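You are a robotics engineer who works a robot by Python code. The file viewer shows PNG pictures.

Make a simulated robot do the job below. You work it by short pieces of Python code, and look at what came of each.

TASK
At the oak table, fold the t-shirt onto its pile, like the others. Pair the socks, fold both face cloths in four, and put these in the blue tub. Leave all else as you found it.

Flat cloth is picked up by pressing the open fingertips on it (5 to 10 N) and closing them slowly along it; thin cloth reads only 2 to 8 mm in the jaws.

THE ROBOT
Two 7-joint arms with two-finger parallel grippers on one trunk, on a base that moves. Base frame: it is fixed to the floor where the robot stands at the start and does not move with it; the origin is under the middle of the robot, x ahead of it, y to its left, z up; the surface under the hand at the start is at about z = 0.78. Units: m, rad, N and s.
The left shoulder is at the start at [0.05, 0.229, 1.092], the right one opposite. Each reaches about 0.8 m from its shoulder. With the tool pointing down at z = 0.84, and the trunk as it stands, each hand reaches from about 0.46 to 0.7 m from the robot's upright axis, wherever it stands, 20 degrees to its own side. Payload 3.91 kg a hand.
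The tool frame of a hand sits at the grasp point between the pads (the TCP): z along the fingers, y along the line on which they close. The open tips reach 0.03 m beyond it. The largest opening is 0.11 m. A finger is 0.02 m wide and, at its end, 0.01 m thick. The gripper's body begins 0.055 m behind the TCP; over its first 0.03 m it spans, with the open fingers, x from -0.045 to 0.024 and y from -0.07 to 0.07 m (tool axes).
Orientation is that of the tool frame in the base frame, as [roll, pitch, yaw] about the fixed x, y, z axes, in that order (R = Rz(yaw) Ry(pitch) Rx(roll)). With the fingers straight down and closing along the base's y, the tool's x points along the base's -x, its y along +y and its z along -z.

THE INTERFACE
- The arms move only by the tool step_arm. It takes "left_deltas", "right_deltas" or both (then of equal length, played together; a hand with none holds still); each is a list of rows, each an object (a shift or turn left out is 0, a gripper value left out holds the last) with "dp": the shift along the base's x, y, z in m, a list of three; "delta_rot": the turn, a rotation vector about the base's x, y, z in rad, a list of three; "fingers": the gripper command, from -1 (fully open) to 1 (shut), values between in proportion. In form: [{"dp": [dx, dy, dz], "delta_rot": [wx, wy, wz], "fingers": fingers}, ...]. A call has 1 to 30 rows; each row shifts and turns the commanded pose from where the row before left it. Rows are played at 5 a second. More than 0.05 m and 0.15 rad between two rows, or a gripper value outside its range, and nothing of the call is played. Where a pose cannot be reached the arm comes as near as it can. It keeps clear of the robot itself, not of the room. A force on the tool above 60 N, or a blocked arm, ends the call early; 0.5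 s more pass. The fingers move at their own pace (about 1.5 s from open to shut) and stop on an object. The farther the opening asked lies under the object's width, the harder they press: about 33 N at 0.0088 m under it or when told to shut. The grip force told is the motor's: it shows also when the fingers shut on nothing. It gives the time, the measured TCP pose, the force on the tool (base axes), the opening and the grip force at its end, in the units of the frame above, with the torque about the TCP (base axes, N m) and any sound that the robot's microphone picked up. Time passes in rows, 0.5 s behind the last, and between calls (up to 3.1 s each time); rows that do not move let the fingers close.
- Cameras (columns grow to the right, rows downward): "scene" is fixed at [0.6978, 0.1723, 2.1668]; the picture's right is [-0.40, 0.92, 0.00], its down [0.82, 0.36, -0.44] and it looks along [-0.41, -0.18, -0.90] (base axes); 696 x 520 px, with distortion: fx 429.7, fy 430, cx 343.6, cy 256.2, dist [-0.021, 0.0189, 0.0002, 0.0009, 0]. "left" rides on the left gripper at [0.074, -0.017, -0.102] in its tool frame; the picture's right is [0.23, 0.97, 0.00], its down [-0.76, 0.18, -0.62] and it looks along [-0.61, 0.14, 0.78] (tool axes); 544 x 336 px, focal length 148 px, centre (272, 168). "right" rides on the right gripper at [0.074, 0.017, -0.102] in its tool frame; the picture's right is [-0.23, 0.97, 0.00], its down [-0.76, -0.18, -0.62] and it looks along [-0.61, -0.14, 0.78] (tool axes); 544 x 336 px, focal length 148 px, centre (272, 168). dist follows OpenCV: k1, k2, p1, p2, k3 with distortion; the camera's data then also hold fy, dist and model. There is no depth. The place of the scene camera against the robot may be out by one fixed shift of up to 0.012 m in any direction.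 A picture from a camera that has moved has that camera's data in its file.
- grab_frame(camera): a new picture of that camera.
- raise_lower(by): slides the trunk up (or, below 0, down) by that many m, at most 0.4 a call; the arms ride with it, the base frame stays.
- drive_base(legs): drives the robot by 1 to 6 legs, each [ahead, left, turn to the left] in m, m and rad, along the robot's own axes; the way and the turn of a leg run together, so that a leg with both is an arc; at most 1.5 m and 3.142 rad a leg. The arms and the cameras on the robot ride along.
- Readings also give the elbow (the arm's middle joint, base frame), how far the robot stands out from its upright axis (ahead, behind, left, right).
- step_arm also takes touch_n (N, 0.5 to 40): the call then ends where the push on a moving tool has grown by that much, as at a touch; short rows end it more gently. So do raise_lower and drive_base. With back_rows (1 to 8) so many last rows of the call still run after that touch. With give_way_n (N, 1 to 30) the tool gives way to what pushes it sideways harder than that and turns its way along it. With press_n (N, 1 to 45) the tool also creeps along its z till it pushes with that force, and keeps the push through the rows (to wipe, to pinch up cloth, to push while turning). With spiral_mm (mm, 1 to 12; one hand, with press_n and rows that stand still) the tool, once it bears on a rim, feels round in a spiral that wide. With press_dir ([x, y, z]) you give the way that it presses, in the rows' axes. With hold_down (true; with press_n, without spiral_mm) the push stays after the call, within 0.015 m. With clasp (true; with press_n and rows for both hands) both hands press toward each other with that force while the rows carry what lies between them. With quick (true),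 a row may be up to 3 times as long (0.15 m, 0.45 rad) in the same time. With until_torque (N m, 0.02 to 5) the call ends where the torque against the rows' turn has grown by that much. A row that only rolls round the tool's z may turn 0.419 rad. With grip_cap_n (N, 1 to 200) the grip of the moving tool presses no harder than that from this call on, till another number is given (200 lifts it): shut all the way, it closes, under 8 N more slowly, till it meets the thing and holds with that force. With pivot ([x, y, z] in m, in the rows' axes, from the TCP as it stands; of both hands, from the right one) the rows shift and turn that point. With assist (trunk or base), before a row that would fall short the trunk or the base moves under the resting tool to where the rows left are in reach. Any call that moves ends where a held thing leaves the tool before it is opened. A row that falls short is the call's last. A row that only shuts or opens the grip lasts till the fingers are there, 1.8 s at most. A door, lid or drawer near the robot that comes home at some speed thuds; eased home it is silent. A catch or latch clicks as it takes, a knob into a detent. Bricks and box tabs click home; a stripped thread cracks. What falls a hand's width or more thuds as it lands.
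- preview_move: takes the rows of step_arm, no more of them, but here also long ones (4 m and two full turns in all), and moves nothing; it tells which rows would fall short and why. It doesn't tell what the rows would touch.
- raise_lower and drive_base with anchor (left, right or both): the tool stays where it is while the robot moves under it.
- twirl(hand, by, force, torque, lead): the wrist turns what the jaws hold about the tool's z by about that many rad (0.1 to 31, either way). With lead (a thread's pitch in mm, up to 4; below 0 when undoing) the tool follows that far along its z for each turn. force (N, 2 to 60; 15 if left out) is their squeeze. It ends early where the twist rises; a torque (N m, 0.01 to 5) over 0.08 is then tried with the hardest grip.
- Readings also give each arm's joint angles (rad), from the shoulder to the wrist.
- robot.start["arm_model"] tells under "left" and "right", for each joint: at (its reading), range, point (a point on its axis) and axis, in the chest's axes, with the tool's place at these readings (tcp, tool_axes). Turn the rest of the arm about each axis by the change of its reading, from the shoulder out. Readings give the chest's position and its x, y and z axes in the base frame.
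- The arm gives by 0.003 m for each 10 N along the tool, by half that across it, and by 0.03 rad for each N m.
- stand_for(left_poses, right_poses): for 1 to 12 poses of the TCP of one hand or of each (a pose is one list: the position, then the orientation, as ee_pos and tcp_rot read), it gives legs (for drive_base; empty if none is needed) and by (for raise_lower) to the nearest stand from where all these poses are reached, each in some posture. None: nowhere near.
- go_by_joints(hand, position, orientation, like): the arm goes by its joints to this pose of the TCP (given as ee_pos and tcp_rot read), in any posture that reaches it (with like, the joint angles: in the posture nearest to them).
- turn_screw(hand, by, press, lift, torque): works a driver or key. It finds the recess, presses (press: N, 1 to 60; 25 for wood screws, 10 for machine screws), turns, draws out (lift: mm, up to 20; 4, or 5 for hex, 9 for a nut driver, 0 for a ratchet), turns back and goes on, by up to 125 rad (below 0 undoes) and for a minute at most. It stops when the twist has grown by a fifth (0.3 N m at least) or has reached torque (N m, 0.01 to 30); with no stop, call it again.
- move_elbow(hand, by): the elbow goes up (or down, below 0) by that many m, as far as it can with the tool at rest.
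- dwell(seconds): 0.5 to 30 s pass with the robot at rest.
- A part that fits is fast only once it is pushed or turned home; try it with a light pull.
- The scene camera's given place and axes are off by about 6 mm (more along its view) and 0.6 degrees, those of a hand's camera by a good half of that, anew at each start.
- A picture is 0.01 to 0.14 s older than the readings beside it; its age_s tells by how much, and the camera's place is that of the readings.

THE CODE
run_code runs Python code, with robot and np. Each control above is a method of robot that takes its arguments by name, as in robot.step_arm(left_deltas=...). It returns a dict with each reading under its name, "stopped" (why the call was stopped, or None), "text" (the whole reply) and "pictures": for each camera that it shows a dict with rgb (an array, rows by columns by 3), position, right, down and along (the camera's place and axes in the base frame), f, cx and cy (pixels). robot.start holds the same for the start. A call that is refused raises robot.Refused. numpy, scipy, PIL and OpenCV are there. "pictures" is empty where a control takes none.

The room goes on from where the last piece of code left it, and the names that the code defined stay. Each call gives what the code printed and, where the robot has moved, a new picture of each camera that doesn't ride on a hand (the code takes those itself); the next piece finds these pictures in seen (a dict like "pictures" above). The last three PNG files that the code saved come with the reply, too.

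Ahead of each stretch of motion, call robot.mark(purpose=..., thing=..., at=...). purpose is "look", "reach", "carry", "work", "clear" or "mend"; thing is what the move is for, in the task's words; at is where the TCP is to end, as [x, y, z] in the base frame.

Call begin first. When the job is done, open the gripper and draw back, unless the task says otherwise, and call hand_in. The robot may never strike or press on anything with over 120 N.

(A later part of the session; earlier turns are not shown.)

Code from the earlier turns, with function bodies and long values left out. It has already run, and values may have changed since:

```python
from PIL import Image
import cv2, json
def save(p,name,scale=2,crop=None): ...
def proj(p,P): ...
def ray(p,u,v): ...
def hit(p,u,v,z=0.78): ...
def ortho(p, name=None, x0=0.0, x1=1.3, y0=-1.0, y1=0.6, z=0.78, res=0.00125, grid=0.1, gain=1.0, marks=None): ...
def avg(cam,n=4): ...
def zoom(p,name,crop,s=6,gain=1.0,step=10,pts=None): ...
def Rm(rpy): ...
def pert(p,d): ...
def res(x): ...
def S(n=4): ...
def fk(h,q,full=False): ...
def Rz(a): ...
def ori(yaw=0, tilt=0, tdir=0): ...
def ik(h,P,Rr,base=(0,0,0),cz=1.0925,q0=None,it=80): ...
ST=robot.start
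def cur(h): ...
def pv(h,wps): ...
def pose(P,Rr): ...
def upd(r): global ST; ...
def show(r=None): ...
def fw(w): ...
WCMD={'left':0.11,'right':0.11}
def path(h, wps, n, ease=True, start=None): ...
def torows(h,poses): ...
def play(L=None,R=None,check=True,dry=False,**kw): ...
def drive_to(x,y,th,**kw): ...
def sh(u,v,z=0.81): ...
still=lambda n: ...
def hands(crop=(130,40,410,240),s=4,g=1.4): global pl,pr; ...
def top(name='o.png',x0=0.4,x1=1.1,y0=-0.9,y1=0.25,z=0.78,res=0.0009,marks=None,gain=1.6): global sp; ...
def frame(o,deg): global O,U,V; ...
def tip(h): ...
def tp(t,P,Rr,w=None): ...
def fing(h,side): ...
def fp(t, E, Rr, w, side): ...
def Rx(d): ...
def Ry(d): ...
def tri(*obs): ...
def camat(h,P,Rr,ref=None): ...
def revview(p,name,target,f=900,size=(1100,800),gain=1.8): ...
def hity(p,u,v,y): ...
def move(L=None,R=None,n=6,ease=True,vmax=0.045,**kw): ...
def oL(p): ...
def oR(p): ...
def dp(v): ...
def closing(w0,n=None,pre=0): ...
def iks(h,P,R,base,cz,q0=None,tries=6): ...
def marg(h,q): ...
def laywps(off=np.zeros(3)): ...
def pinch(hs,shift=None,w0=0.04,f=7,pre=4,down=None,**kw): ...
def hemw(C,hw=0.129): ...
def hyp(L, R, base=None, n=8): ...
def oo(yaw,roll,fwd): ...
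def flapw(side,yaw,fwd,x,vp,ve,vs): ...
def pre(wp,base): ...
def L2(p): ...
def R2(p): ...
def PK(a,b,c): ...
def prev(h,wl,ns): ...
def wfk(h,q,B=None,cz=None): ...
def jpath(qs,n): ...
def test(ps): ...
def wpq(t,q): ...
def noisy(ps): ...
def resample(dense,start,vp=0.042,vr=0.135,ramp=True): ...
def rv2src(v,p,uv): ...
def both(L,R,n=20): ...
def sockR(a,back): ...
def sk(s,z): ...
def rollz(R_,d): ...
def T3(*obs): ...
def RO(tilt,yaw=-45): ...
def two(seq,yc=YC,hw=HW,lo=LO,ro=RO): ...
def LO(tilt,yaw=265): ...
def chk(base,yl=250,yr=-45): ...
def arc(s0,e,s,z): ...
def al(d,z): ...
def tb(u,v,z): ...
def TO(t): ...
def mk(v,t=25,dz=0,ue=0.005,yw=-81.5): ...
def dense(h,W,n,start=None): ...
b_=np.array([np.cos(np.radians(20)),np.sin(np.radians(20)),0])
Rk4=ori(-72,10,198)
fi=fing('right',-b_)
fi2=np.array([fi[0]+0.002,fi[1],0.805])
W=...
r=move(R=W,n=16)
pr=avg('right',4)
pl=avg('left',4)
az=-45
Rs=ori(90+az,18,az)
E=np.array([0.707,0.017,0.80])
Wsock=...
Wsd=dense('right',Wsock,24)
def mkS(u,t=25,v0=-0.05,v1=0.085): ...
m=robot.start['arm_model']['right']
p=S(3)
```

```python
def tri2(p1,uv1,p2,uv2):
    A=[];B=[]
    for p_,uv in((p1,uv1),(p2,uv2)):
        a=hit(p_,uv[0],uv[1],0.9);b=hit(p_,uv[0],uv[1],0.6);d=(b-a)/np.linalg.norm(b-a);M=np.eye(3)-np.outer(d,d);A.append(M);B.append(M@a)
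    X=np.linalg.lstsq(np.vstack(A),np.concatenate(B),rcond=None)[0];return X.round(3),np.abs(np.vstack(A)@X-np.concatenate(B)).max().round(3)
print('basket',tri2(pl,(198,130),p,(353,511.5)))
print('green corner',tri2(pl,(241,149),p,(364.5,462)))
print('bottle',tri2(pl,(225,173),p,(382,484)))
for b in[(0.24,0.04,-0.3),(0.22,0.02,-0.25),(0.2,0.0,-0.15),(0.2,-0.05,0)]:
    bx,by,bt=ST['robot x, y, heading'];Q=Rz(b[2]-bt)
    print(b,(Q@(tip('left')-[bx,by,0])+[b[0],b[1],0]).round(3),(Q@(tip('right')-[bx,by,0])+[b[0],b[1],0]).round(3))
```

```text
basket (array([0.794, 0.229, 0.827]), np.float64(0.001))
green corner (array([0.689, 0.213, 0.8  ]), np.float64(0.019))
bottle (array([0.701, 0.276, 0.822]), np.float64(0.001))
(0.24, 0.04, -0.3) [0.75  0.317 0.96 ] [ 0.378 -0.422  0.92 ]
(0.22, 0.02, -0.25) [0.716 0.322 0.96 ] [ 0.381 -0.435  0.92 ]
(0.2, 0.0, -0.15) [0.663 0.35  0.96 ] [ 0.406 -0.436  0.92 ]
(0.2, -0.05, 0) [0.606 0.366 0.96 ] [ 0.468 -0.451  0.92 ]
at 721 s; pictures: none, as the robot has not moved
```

```python
A=(0.19,-0.03,-0.08)
txt=hyp(None,Wsd,A);print(txt)
if txt.startswith('every'):
    az=-42
    sd=np.array([np.cos(np.radians(az)),np.sin(np.radians(az)),0])
    Rs=ori(90+az,18,az)
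    Ein=np.array([0.707,0.017,0.0])+sd*0.034
    hv=fp(1,Ein+[0,0,0.855],Rs,0.058,sd)
    robot.mark(purpose='reach',thing='socks',at=[float(a) for a in hv[1]])
    r=drive_to(*A);show(r)
    if not r['stopped']:
        W=[tp(.55,(0.63,-0.17,0.93),ori(5,6,-50),0.05),hv]
        txt=both(None,W,20);print(txt)
        if txt.startswith('every'):
            r=move(R=W,n=18);show(r)
            pr=avg('right',4);zoom(pr,'r.png',(150,20,400,220),5,1.4)
            ortho(pr,'o2.png',x0=0.62,x1=0.88,y0=-0.16,y1=0.12,z=0.80,res=0.0003,grid=0.05,gain=1.2)
```

```text
every row is in reach
t 722.4 stopped None base [0.1827, -0.0336, -0.081] chest [0.1882, -0.0298, 1.0475] out [0.48, 0.3, 0.59, 0.6]
left [0.622, 0.3524, 0.9889] [-3.053, -0.152, -0.724] F [-0.2, 1.1, 0.0] w 0.0326 0.0 q [ 1.85  1.42 -1.45  1.88 -1.47  1.76 -0.17] el [0.343, 0.4921, 1.0681]
right [0.4246, -0.4526, 0.9501] [3.091, 0.0, 2.314] F [-0.4, -0.2, 0.7] w 0.0406 0.1 q [ 1.35  1.81 -1.02  2.27  1.84 -1.74  1.26] el [0.1441, -0.5619, 1.0701]
every row is in reach
t 726.5 stopped None base [0.1827, -0.0334, -0.079] chest [0.1883, -0.0299, 1.0465] out [0.55, 0.3, 0.59, 0.3]
left [0.6219, 0.3525, 0.9891] [-3.053, -0.152, -0.724] F [0.0, 1.2, 0.0] w 0.0326 0.0 q [ 1.83  1.42 -1.43  1.87 -1.47  1.77 -0.17] el [0.3429, 0.4919, 1.0659]
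right [0.7049, 0.0189, 0.8744] [-2.826, -0.002, -2.304] F [-0.1, -0.5, 0.4] w 0.0576 0.2 q [ 1.64 -0.18 -1.65  1.07  1.38 -1.63  0.33] el [0.5259, -0.2089, 1.0661]
at 727 s; pictures: scene, r.png, o2.png
```

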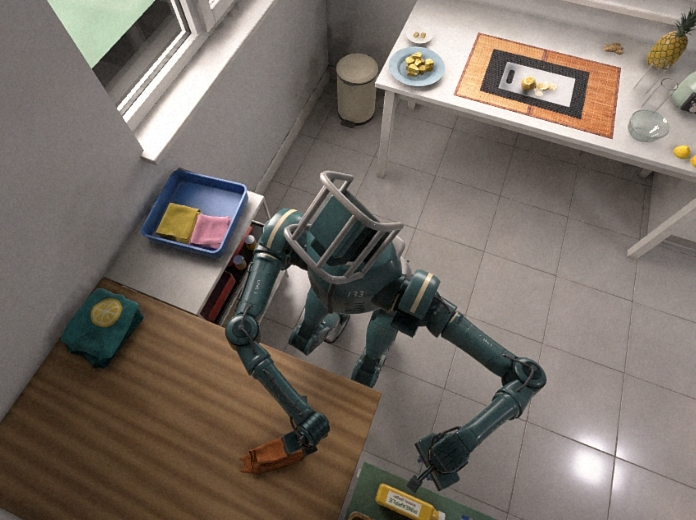

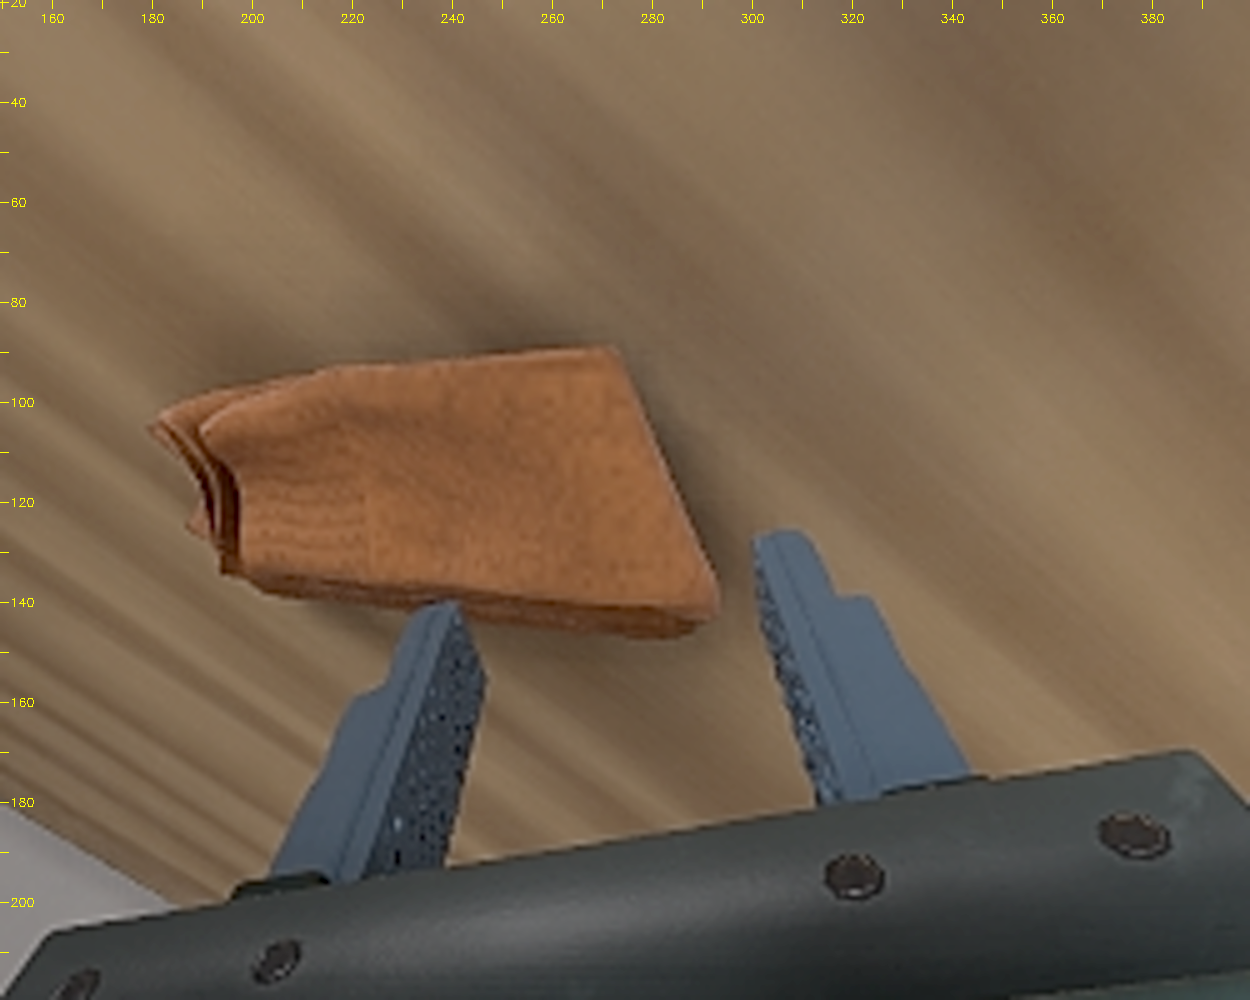

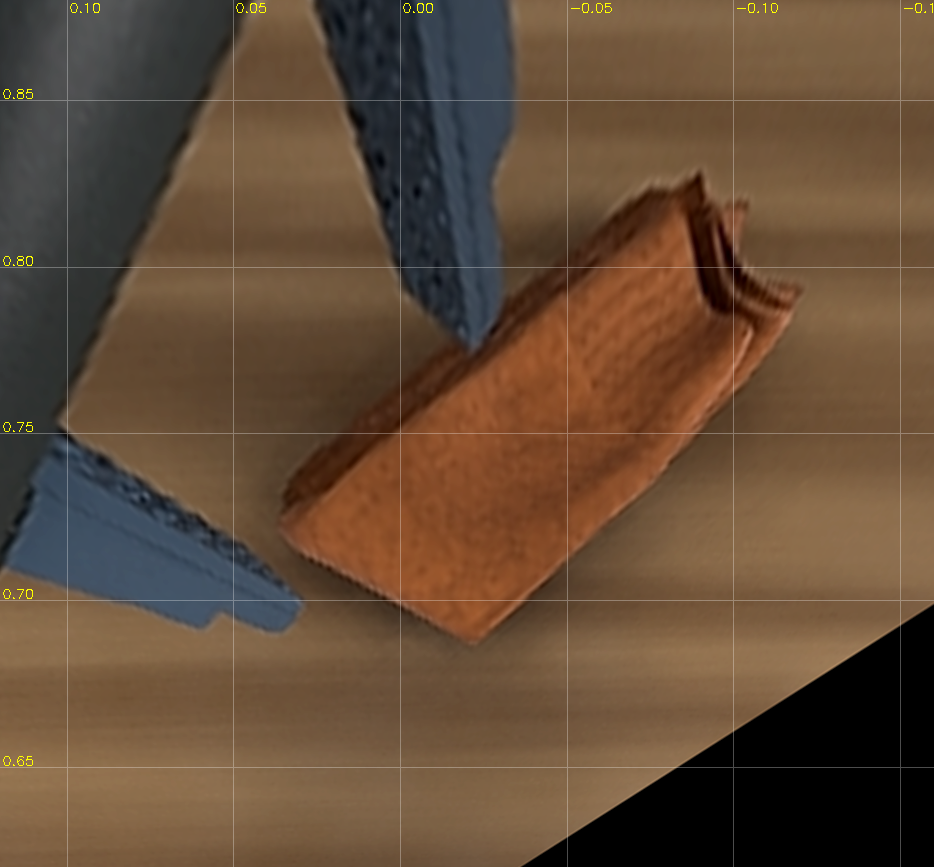

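```python
def o2px(pic,X,Y,z): return tuple(proj(pic,np.array([[X,Y,z]]))[0])
# scene picture p was taken before the hand came; points read from its ortho at z=0.795
for nm,(X,Y),uv in[('fold near',(0.690,-0.019),(272,88.5)),('cuff far',(0.796,-0.072),(197.5,134)),('cuff near',(0.772,-0.098),(189,105.5))]:
    print(nm,tri((p,o2px(p,X,Y,0.795)),(pr,uv)))
print('L/R fold near',tri((pl,o2px(pl,0.690,-0.014,0.795)),(pr,(272,88.5))))
print('L/R fold far',tri((pl,o2px(pl,0.718,0.042,0.795)),(pr,(293,140))))
print(fing('right',sd),fing('right',-sd))
```

```text
fold near (array([ 0.6901, -0.0217,  0.7909]), [0.0021, 0.0021])
cuff far (array([ 0.7933, -0.0698,  0.8236]), [0.0029, 0.0029])
cuff near (array([ 0.7703, -0.0967,  0.8122]), [0.0021, 0.0021])
L/R fold near (array([ 0.6901, -0.0201,  0.7878]), [0.0042, 0.0042])
L/R fold far (array([0.7198, 0.0385, 0.7956]), [0.0039, 0.0039])
[ 0.732135   -0.00568337  0.8548206 ] [0.69142603 0.03093523 0.83694276]
at 727 s; pictures: none, as the robot has not moved
```

```python
az=-39
sd=np.array([np.cos(np.radians(az)),np.sin(np.radians(az)),0])
Rs=ori(90+az,15,az)
g=fp(1,(0.7305,-0.016,0.807),Rs,0.058,sd)
robot.mark(purpose='reach',thing='socks',at=[float(a) for a in g[1]+sd*0.02])
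r=move(R=[g],n=5);show(r)
pr=avg('right',2);zoom(pr,'r0.png',(150,40,400,220),5,1.4)
rw=closing(0.058,n=8,pre=3)
axv=np.array([np.sin(np.radians(az)),-np.cos(np.radians(az)),0])
for i in range(3,11):
    rw[i]['dp']=[float(x) for x in sd*0.019/8]; rw[i]['delta_rot']=[float(x) for x in axv*np.radians(4)/8]
rw+=still(2)
print(robot.preview_move(right_deltas=rw)['text'])
r=upd(robot.step_arm(right_deltas=rw,press_n=7,press_dir=[0,0,-1]));WCMD['right']=0
show(r);print(tip('right'))
pr=avg('right',2);zoom(pr,'r.png',(150,40,400,220),5,1.4)
```

```text
t 728.5 stopped None base [0.1827, -0.0334, -0.079] chest [0.1883, -0.0297, 1.0472] out [0.55, 0.3, 0.59, 0.3]
left [0.6219, 0.3527, 0.989] [-3.053, -0.152, -0.724] F [0.0, 1.2, 0.0] w 0.0326 0.1 q [ 1.83  1.42 -1.44  1.87 -1.48  1.77 -0.17] el [0.3431, 0.492, 1.0669]
right [0.7027, 0.0067, 0.8285] [-2.88, -0.002, -2.257] F [-0.2, -0.3, 0.7] w 0.0576 0.0 q [ 1.57 -0.12 -1.69  1.13  1.36 -1.54  0.3 ] el [0.529, -0.2289, 1.0431]
every row is in reach
t 731.5 stopped None base [0.1827, -0.0334, -0.079] chest [0.1878, -0.0297, 1.0473] out [0.56, 0.3, 0.59, 0.3]
left [0.6214, 0.3531, 0.989] [-3.051, -0.152, -0.724] F [0.0, 1.2, 0.0] w 0.0326 0.0 q [ 1.83  1.42 -1.44  1.87 -1.48  1.77 -0.17] el [0.3431, 0.492, 1.0669]
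right [0.7165, -0.0049, 0.8153] [-2.812, 0.009, -2.25] F [-1.8, 0.5, 7.1] w 0.0077 8.4 q [ 1.55 -0.11 -1.73  1.12  1.3  -1.51  0.3 ] el [0.5289, -0.231, 1.038]
[ 0.72421536 -0.01080063  0.78691592]
at 732 s; pictures: scene, r0.png, r.png
```

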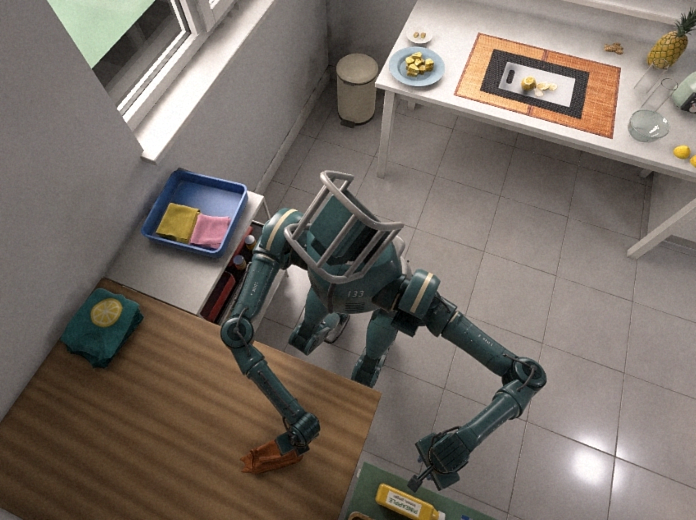

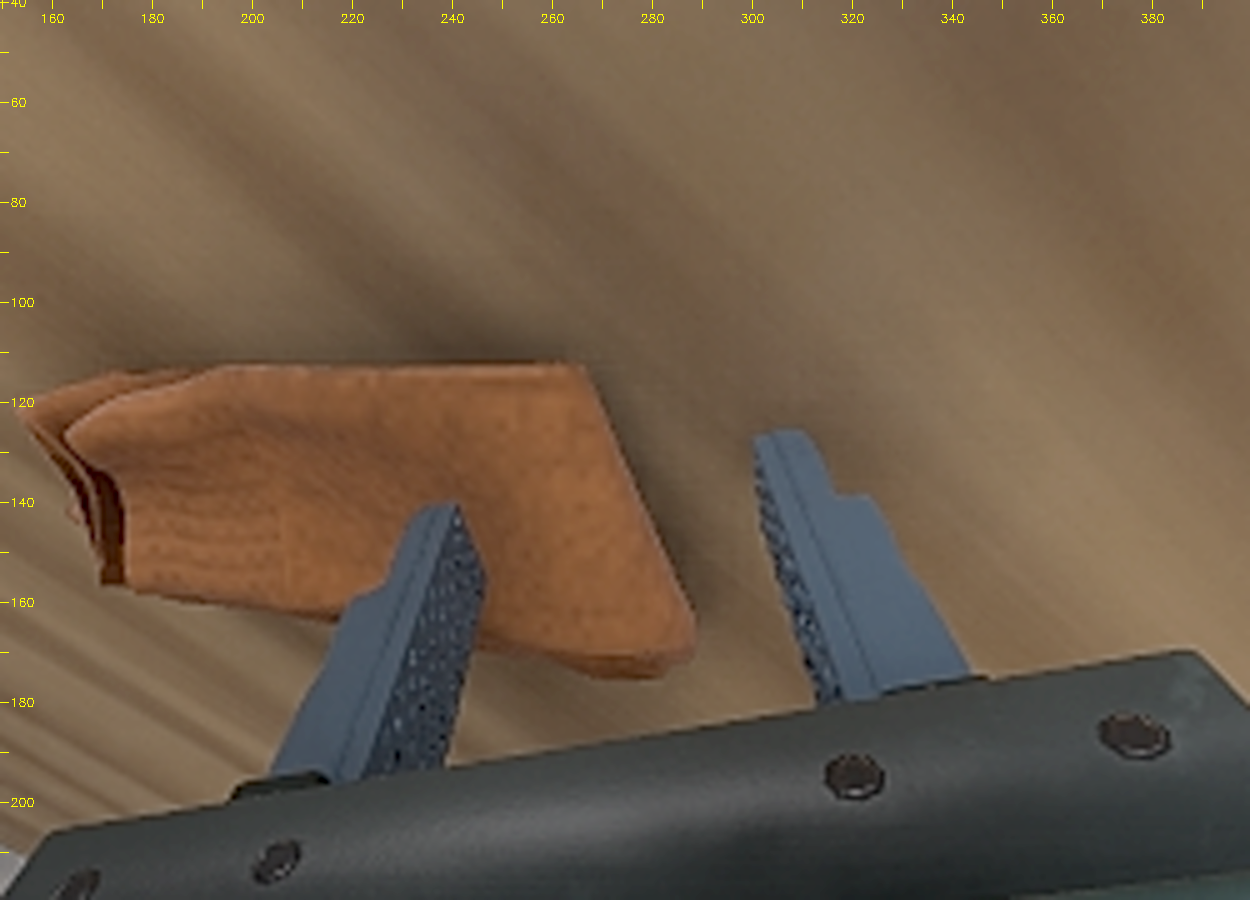

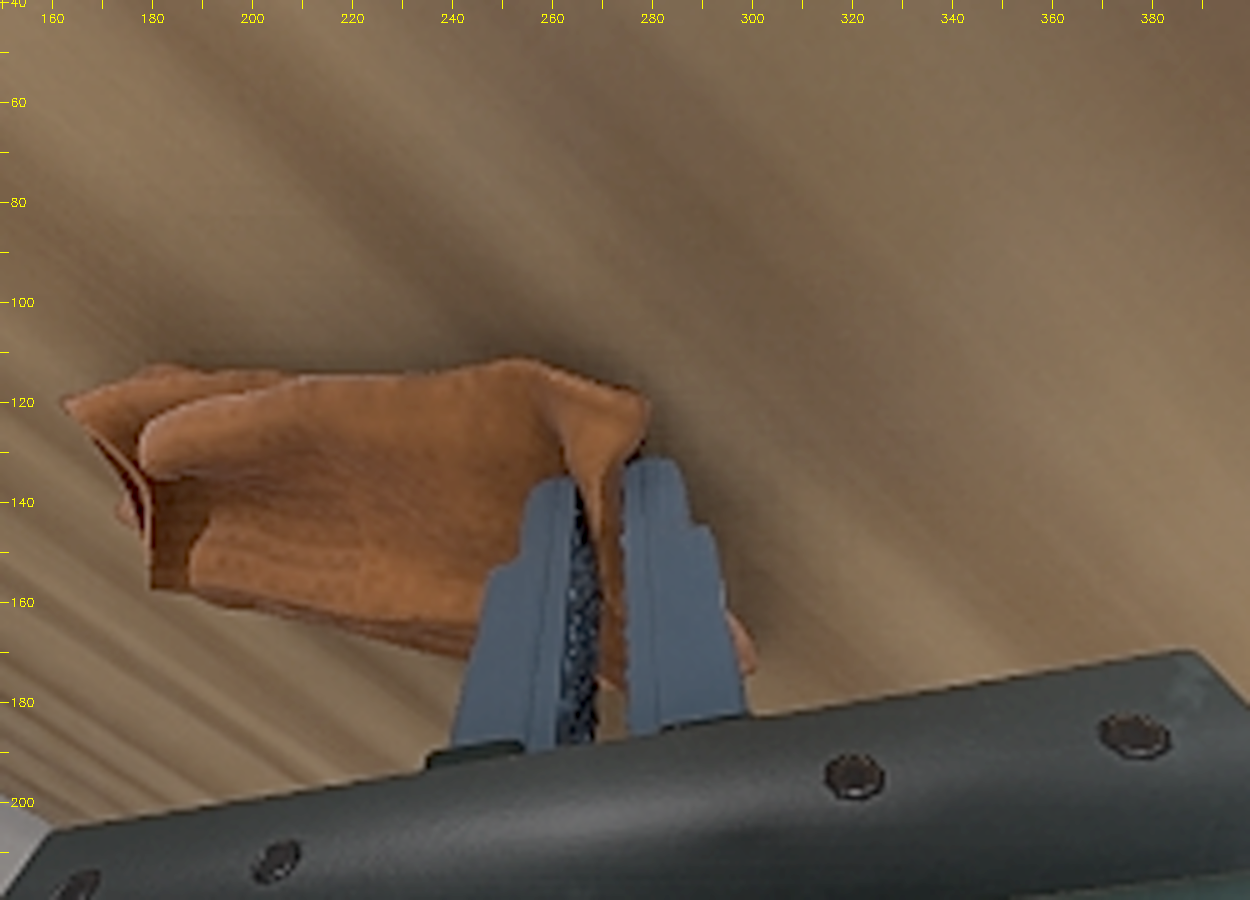

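```python
t0=tip('right');Rc=cur('right')[1]
ld=np.array([np.cos(np.radians(-48)),np.sin(np.radians(-48)),0])
robot.mark(purpose='carry',thing='socks',at=[0.75,-0.04,0.90])
W=[tp(1,t0+ld*0.018+[0,0,0.07],ori(48,12,-42))]
ps=path('right',W,6);rows,_=torows('right',ps);rows[0]['fingers']=1.0
r=upd(robot.step_arm(right_deltas=rows));show(r)
pr=avg('right',3);zoom(pr,'r.png',(150,20,400,220),5,1.4)
p=S(3);zoom(p,'s.png',(220,400,340,490),8,1.5)
pl=avg('left',3);Image.fromarray(cv2.resize(pl['rgb'],None,fx=2,fy=2,interpolation=cv2.INTER_CUBIC)).save('l.png')
```

```text
t 733.2 stopped None base [0.1827, -0.0334, -0.079] chest [0.1884, -0.0297, 1.0472] out [0.59, 0.3, 0.59, 0.3]
left [0.6219, 0.3529, 0.989] [-3.052, -0.152, -0.724] F [0.0, 1.1, 0.0] w 0.0326 0.2 q [ 1.83  1.42 -1.44  1.87 -1.48  1.77 -0.17] el [0.3431, 0.492, 1.0669]
right [0.7314, -0.021, 0.8835] [-2.934, -0.004, -2.302] F [0.0, 0.2, 0.0] w 0.007 5.8 q [ 1.63 -0.08 -1.58  1.02  1.43 -1.62  0.18] el [0.5302, -0.2399, 1.064]
at 733 s; pictures: scene, r.png, s.png, l.png
```

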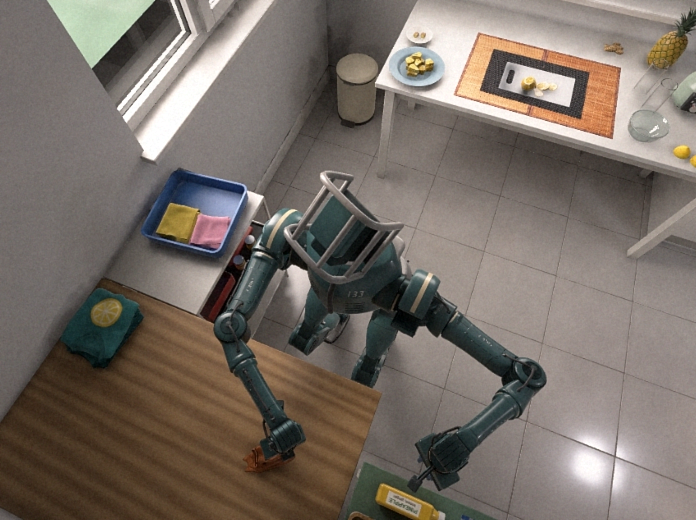

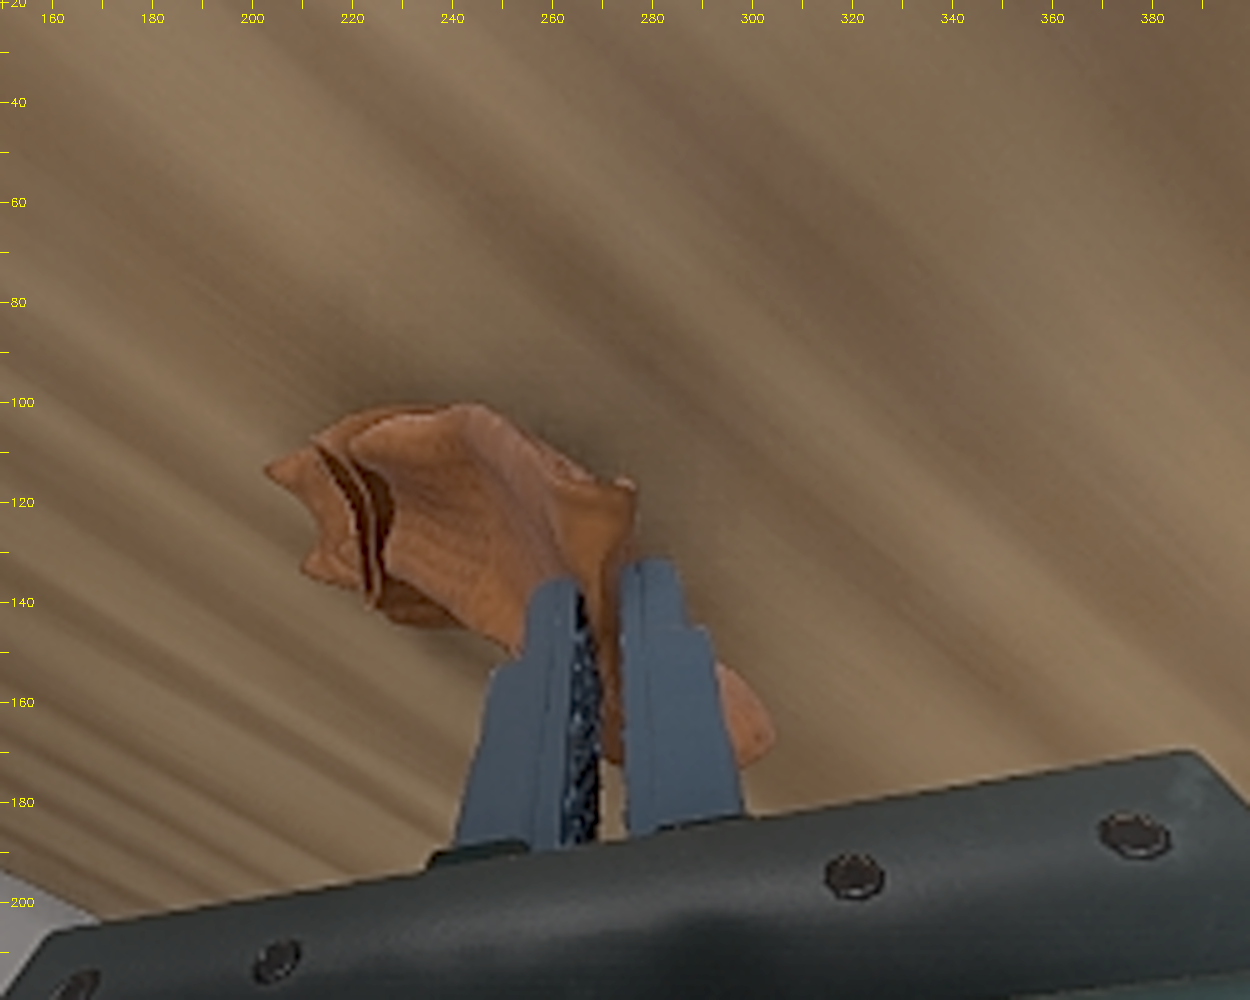

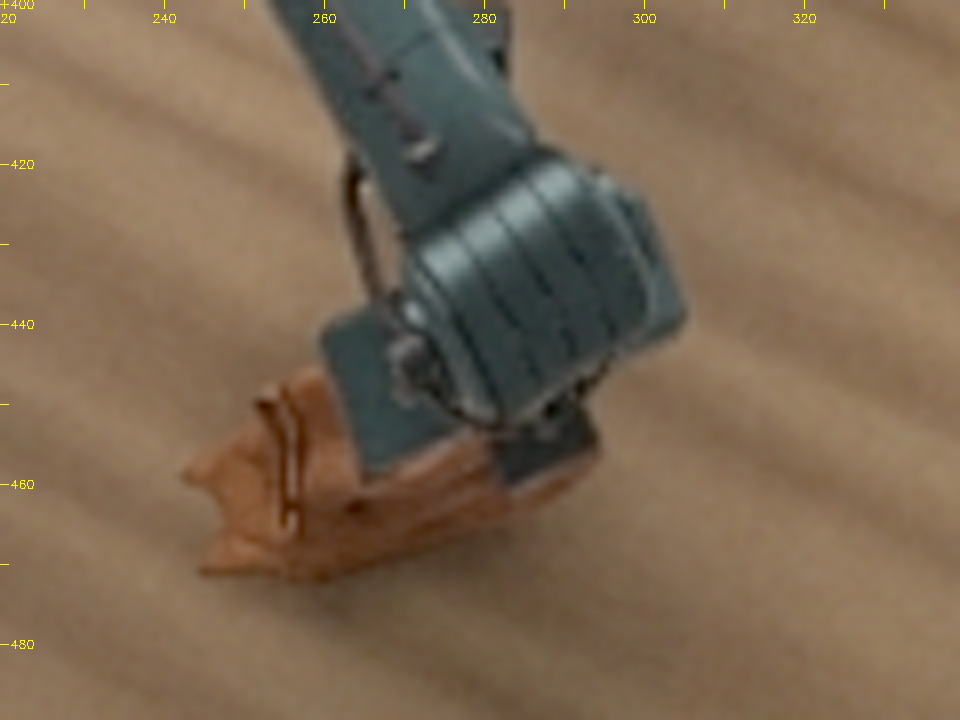

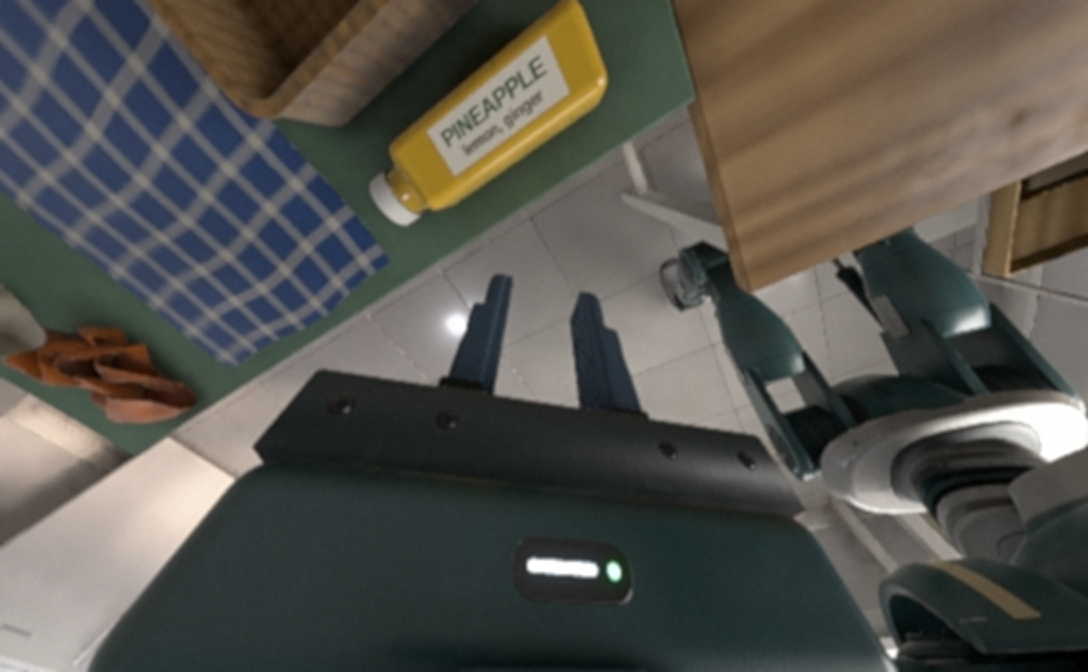

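```python
t0=tip('right')
W=[tp(.5,t0+ld*0.02+[0,0,0.085],ori(46,8,-44)),tp(1,(0.72,-0.12,0.995),ori(38,5,-52))]
print(both(None,W,10))
robot.mark(purpose='carry',thing='socks',at=[float(a) for a in W[-1][1]])
r=move(R=W,n=10);show(r)
pr=avg('right',3);zoom(pr,'r.png',(150,20,400,220),5,1.4)
p=S(3);zoom(p,'s.png',(200,380,320,470),8,1.5)
zoom(pl,'l.png',(0,130,130,240),8,1.3)
```

```text
every row is in reach
t 735.7 stopped None base [0.1827, -0.0334, -0.079] chest [0.1884, -0.0296, 1.0469] out [0.59, 0.3, 0.59, 0.33]
left [0.6218, 0.3531, 0.989] [-3.052, -0.152, -0.722] F [0.0, 1.1, 0.1] w 0.0326 0.1 q [ 1.83  1.42 -1.43  1.87 -1.47  1.77 -0.17] el [0.3431, 0.492, 1.0669]
right [0.7191, -0.1186, 1.0254] [-3.054, -0.004, -2.48] F [0.0, 0.2, 0.3] w 0.0068 6.2 q [ 1.87  0.18 -1.49  1.1   1.69 -1.84  0.21] el [0.5122, -0.3189, 1.1388]
at 737 s; pictures: scene, r.png, s.png, l.png
```

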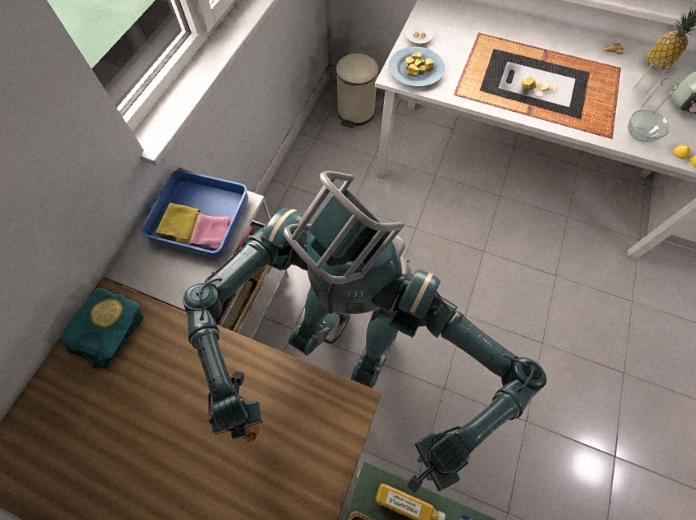

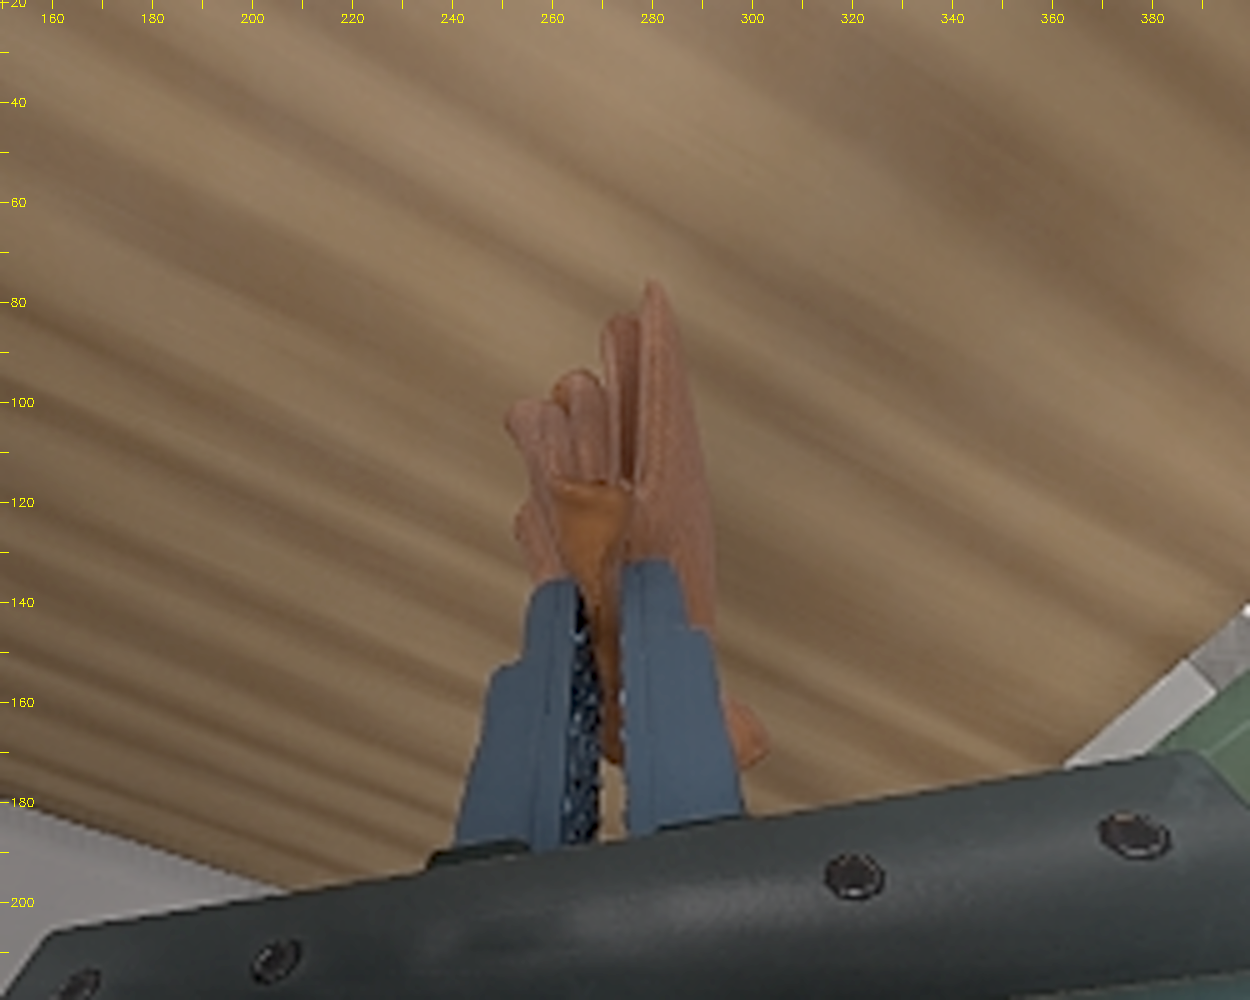

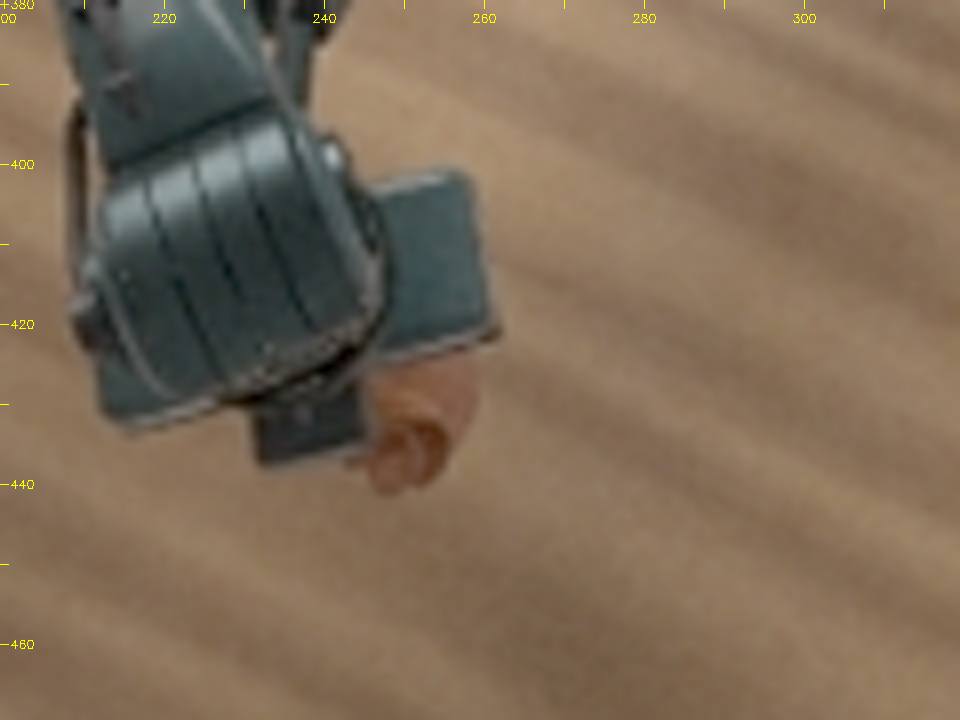

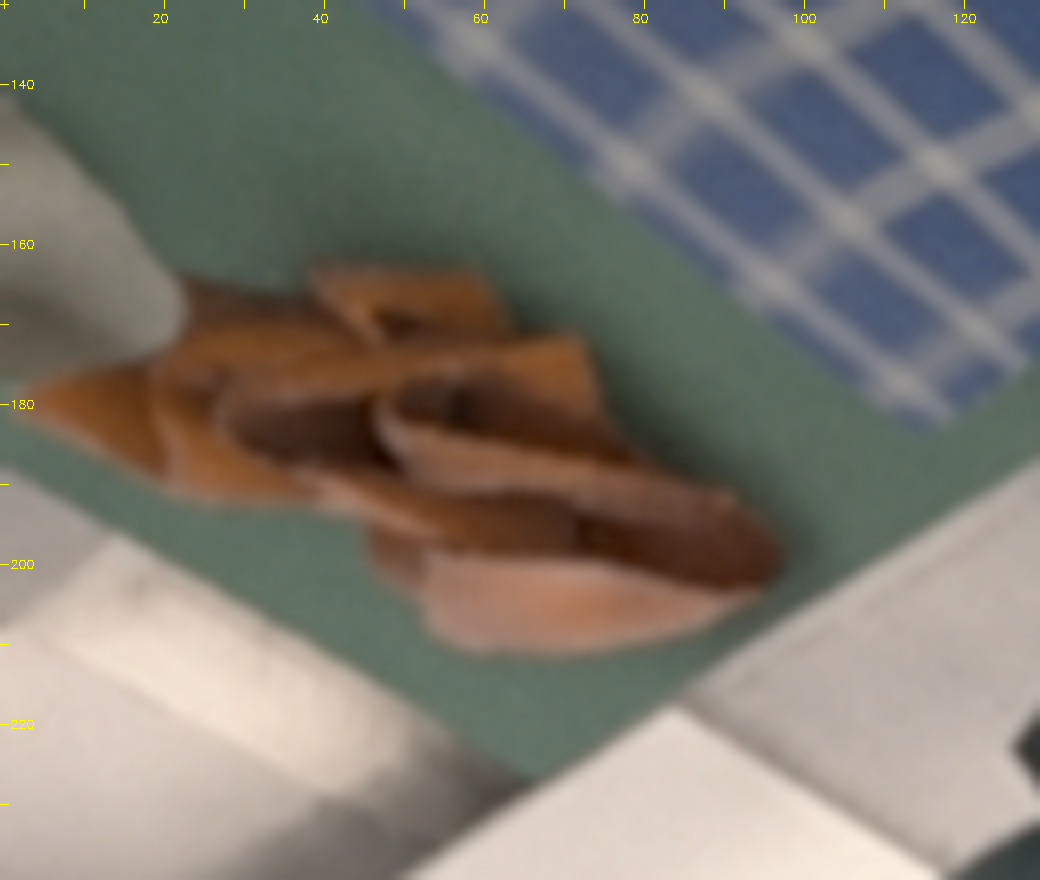

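```python
TS=lambda t:ori(8.5,t,-81.5)
def mkS(u=-0.082):
    return [tp(.3,(0.27,-0.62,1.01),ori(6,8,-81.5)),tp(.55,tb(u,-0.062,0.975),TS(16)),tp(.66,tb(u,-0.066,0.93),TS(22)),tp(.83,tb(u,-0.005,0.865),TS(24)),tp(1,tb(u,0.05,0.81),TS(21))]
def hypride(W,b,n=30):
    bx,by,bt=ST['robot x, y, heading'];Q=Rz(b[2]-bt);p0,r0=cur('right')
    st=(Q@(p0-[bx,by,0])+[b[0],b[1],0],Q@r0)
    return st[0].round(3),hyp(None,dense('right',W,n,start=st),b)[:220]
for b in[(0.10,-0.05,-0.65),(0.12,-0.05,-0.7),(0.08,-0.06,-0.6),(0.14,-0.05,-0.72),(0.06,-0.06,-0.55)]:
    print(b,hypride(mkS(),b))
```

```text
(0.1, -0.05, -0.65) (array([ 0.505, -0.412,  1.025]), 'every row is in reach')
(0.12, -0.05, -0.7) (array([ 0.507, -0.431,  1.025]), 'every row is in reach')
(0.08, -0.06, -0.6) (array([ 0.503, -0.401,  1.025]), 'every row is in reach')
(0.14, -0.05, -0.72) (array([ 0.519, -0.439,  1.025]), 'every row is in reach')
(0.06, -0.06, -0.55) (array([ 0.499, -0.379,  1.025]), 'every row is in reach')
at 737 s; pictures: scene
```

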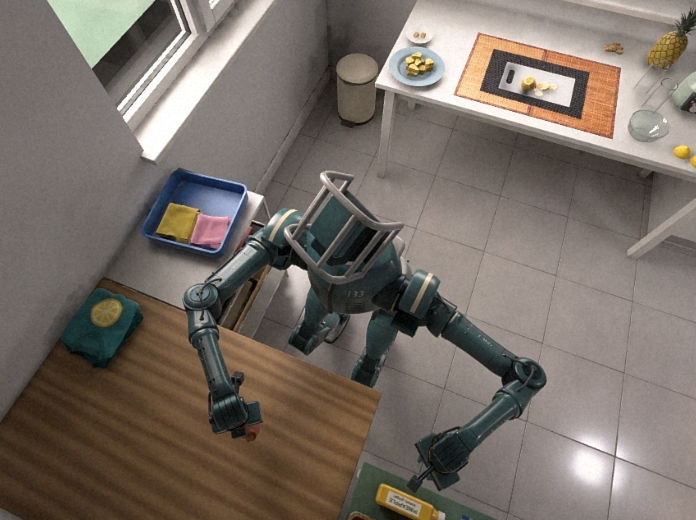

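```python
W=mkS()
robot.mark(purpose='carry',thing='socks',at=[float(a) for a in W[-1][1]])
r=drive_to(0.10,-0.05,-0.65);show(r)
if not r['stopped']:
    W1=[tp(.5,(0.27,-0.62,1.01),ori(6,8,-81.5)),tp(.88,tb(-0.078,-0.060,0.98),TS(16)),tp(1,tb(-0.082,-0.066,0.955),TS(20))]
    txt=both(None,W1,20);print(txt)
    if txt.startswith('every'):
        r=move(R=W1,n=20);show(r)
        pr=avg('right',3);zoom(pr,'r.png',(150,0,400,220),5,1.4)
        p=S(3);zoom(p,'s.png',(120,130,280,290),6,1.3)
```

```text
t 739.1 stopped None base [0.1098, -0.0482, -0.649] chest [0.1063, -0.0463, 1.0468] out [0.59, 0.3, 0.59, 0.33]
left [0.678, 0.0409, 0.9888] [-3.052, -0.15, -1.295] F [0.5, 1.2, -0.1] w 0.0326 0.0 q [ 1.83  1.42 -1.44  1.87 -1.48  1.77 -0.17] el [0.5191, 0.3092, 1.067]
right [0.5045, -0.4074, 1.0246] [-3.056, -0.005, -3.049] F [-0.4, 0.3, 0.2] w 0.0068 5.4 q [ 1.87  0.17 -1.49  1.11  1.69 -1.84  0.21] el [0.2223, -0.464, 1.138]
every row is in reach
t 745.5 stopped None base [0.1096, -0.0483, -0.649] chest [0.106, -0.0465, 1.0465] out [0.48, 0.3, 0.59, 0.6]
left [0.6778, 0.0405, 0.9888] [-3.052, -0.151, -1.295] F [0.5, 0.7, 0.1] w 0.0326 0.1 q [ 1.83  1.42 -1.43  1.87 -1.47  1.77 -0.17] el [0.519, 0.309, 1.066]
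right [0.0842, -0.7377, 0.9829] [-2.791, 0.0, -2.995] F [-0.2, -0.4, 0.4] w 0.0066 5.6 q [ 2.    1.56 -1.65  1.69  1.34 -1.7  -0.72] el [-0.162, -0.52, 1.0561]
at 746 s; pictures: scene, r.png, s.png
```

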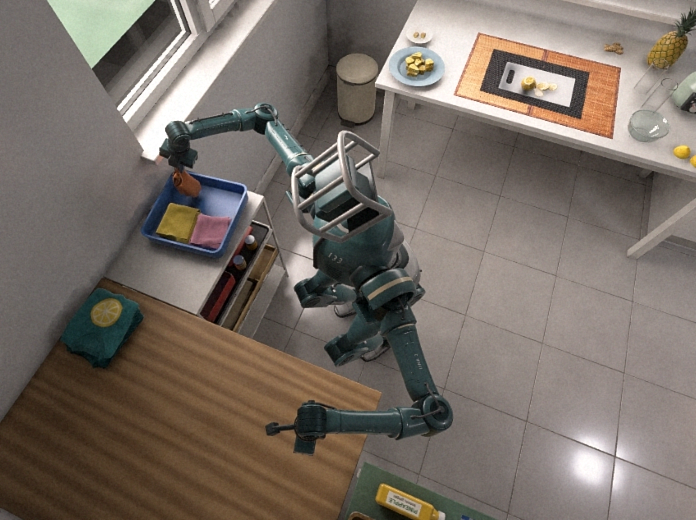

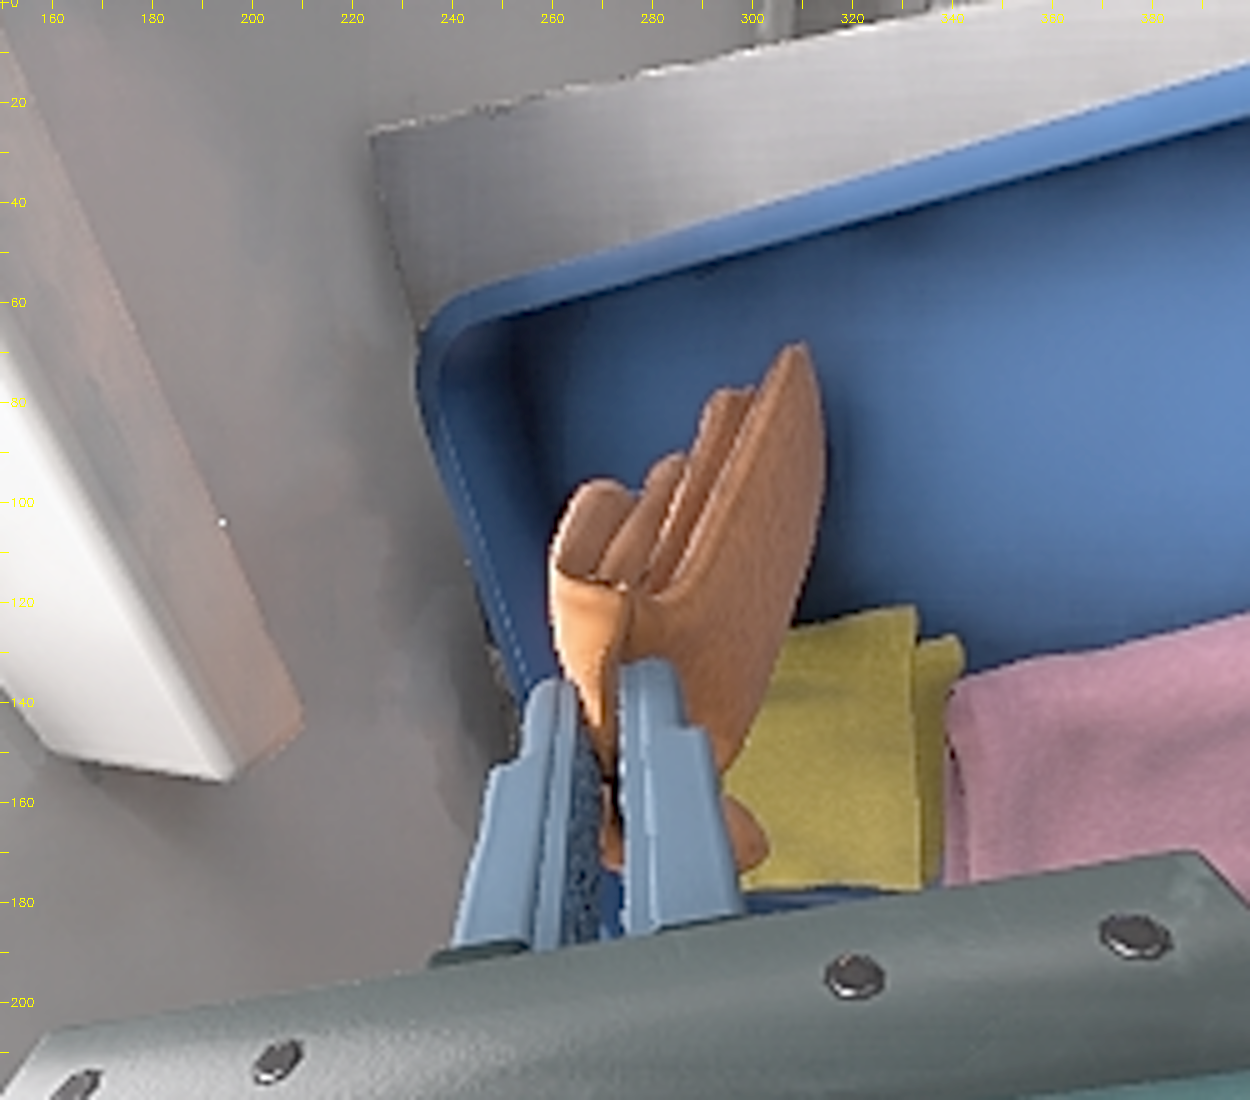

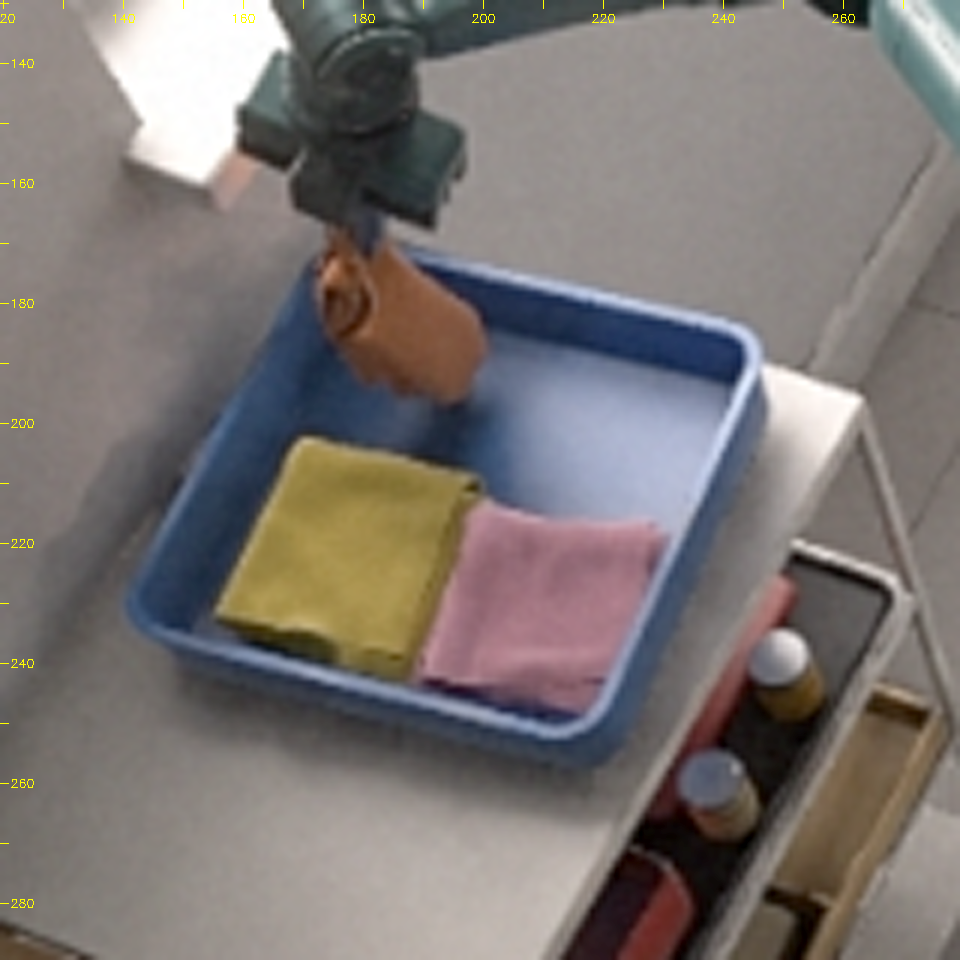

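```python
u=-0.080
W=[tp(.2,tb(u,-0.066,0.922),TS(23)),tp(.42,tb(u,-0.028,0.898),TS(25)),tp(.72,tb(u,0.022,0.855),TS(25)),tp(1,tb(u,0.052,0.815),TS(22))]
txt=both(None,W,16);print(txt)
if txt.startswith('every'):
    r=move(R=W,n=16);show(r)
    pr=avg('right',3);zoom(pr,'r.png',(120,0,400,220),4,1.4)
    p=S(3);zoom(p,'s.png',(120,130,280,290),6,1.3)
```

```text
every row is in reach
t 749.5 stopped None base [0.1096, -0.0483, -0.649] chest [0.106, -0.0465, 1.0464] out [0.48, 0.3, 0.59, 0.59]
left [0.6777, 0.0405, 0.9889] [-3.052, -0.151, -1.295] F [0.5, 0.8, 0.2] w 0.0326 0.1 q [ 1.83  1.42 -1.43  1.87 -1.47  1.77 -0.17] el [0.519, 0.309, 1.066]
right [0.0686, -0.6191, 0.8427] [-2.761, 0.0, -2.995] F [-0.1, 0.0, 0.6] w 0.0066 5.6 q [ 1.8   1.86 -1.87  2.26  1.12 -1.42 -0.35] el [-0.2292, -0.4601, 1.0241]
at 749 s; pictures: scene, r.png, s.png
```

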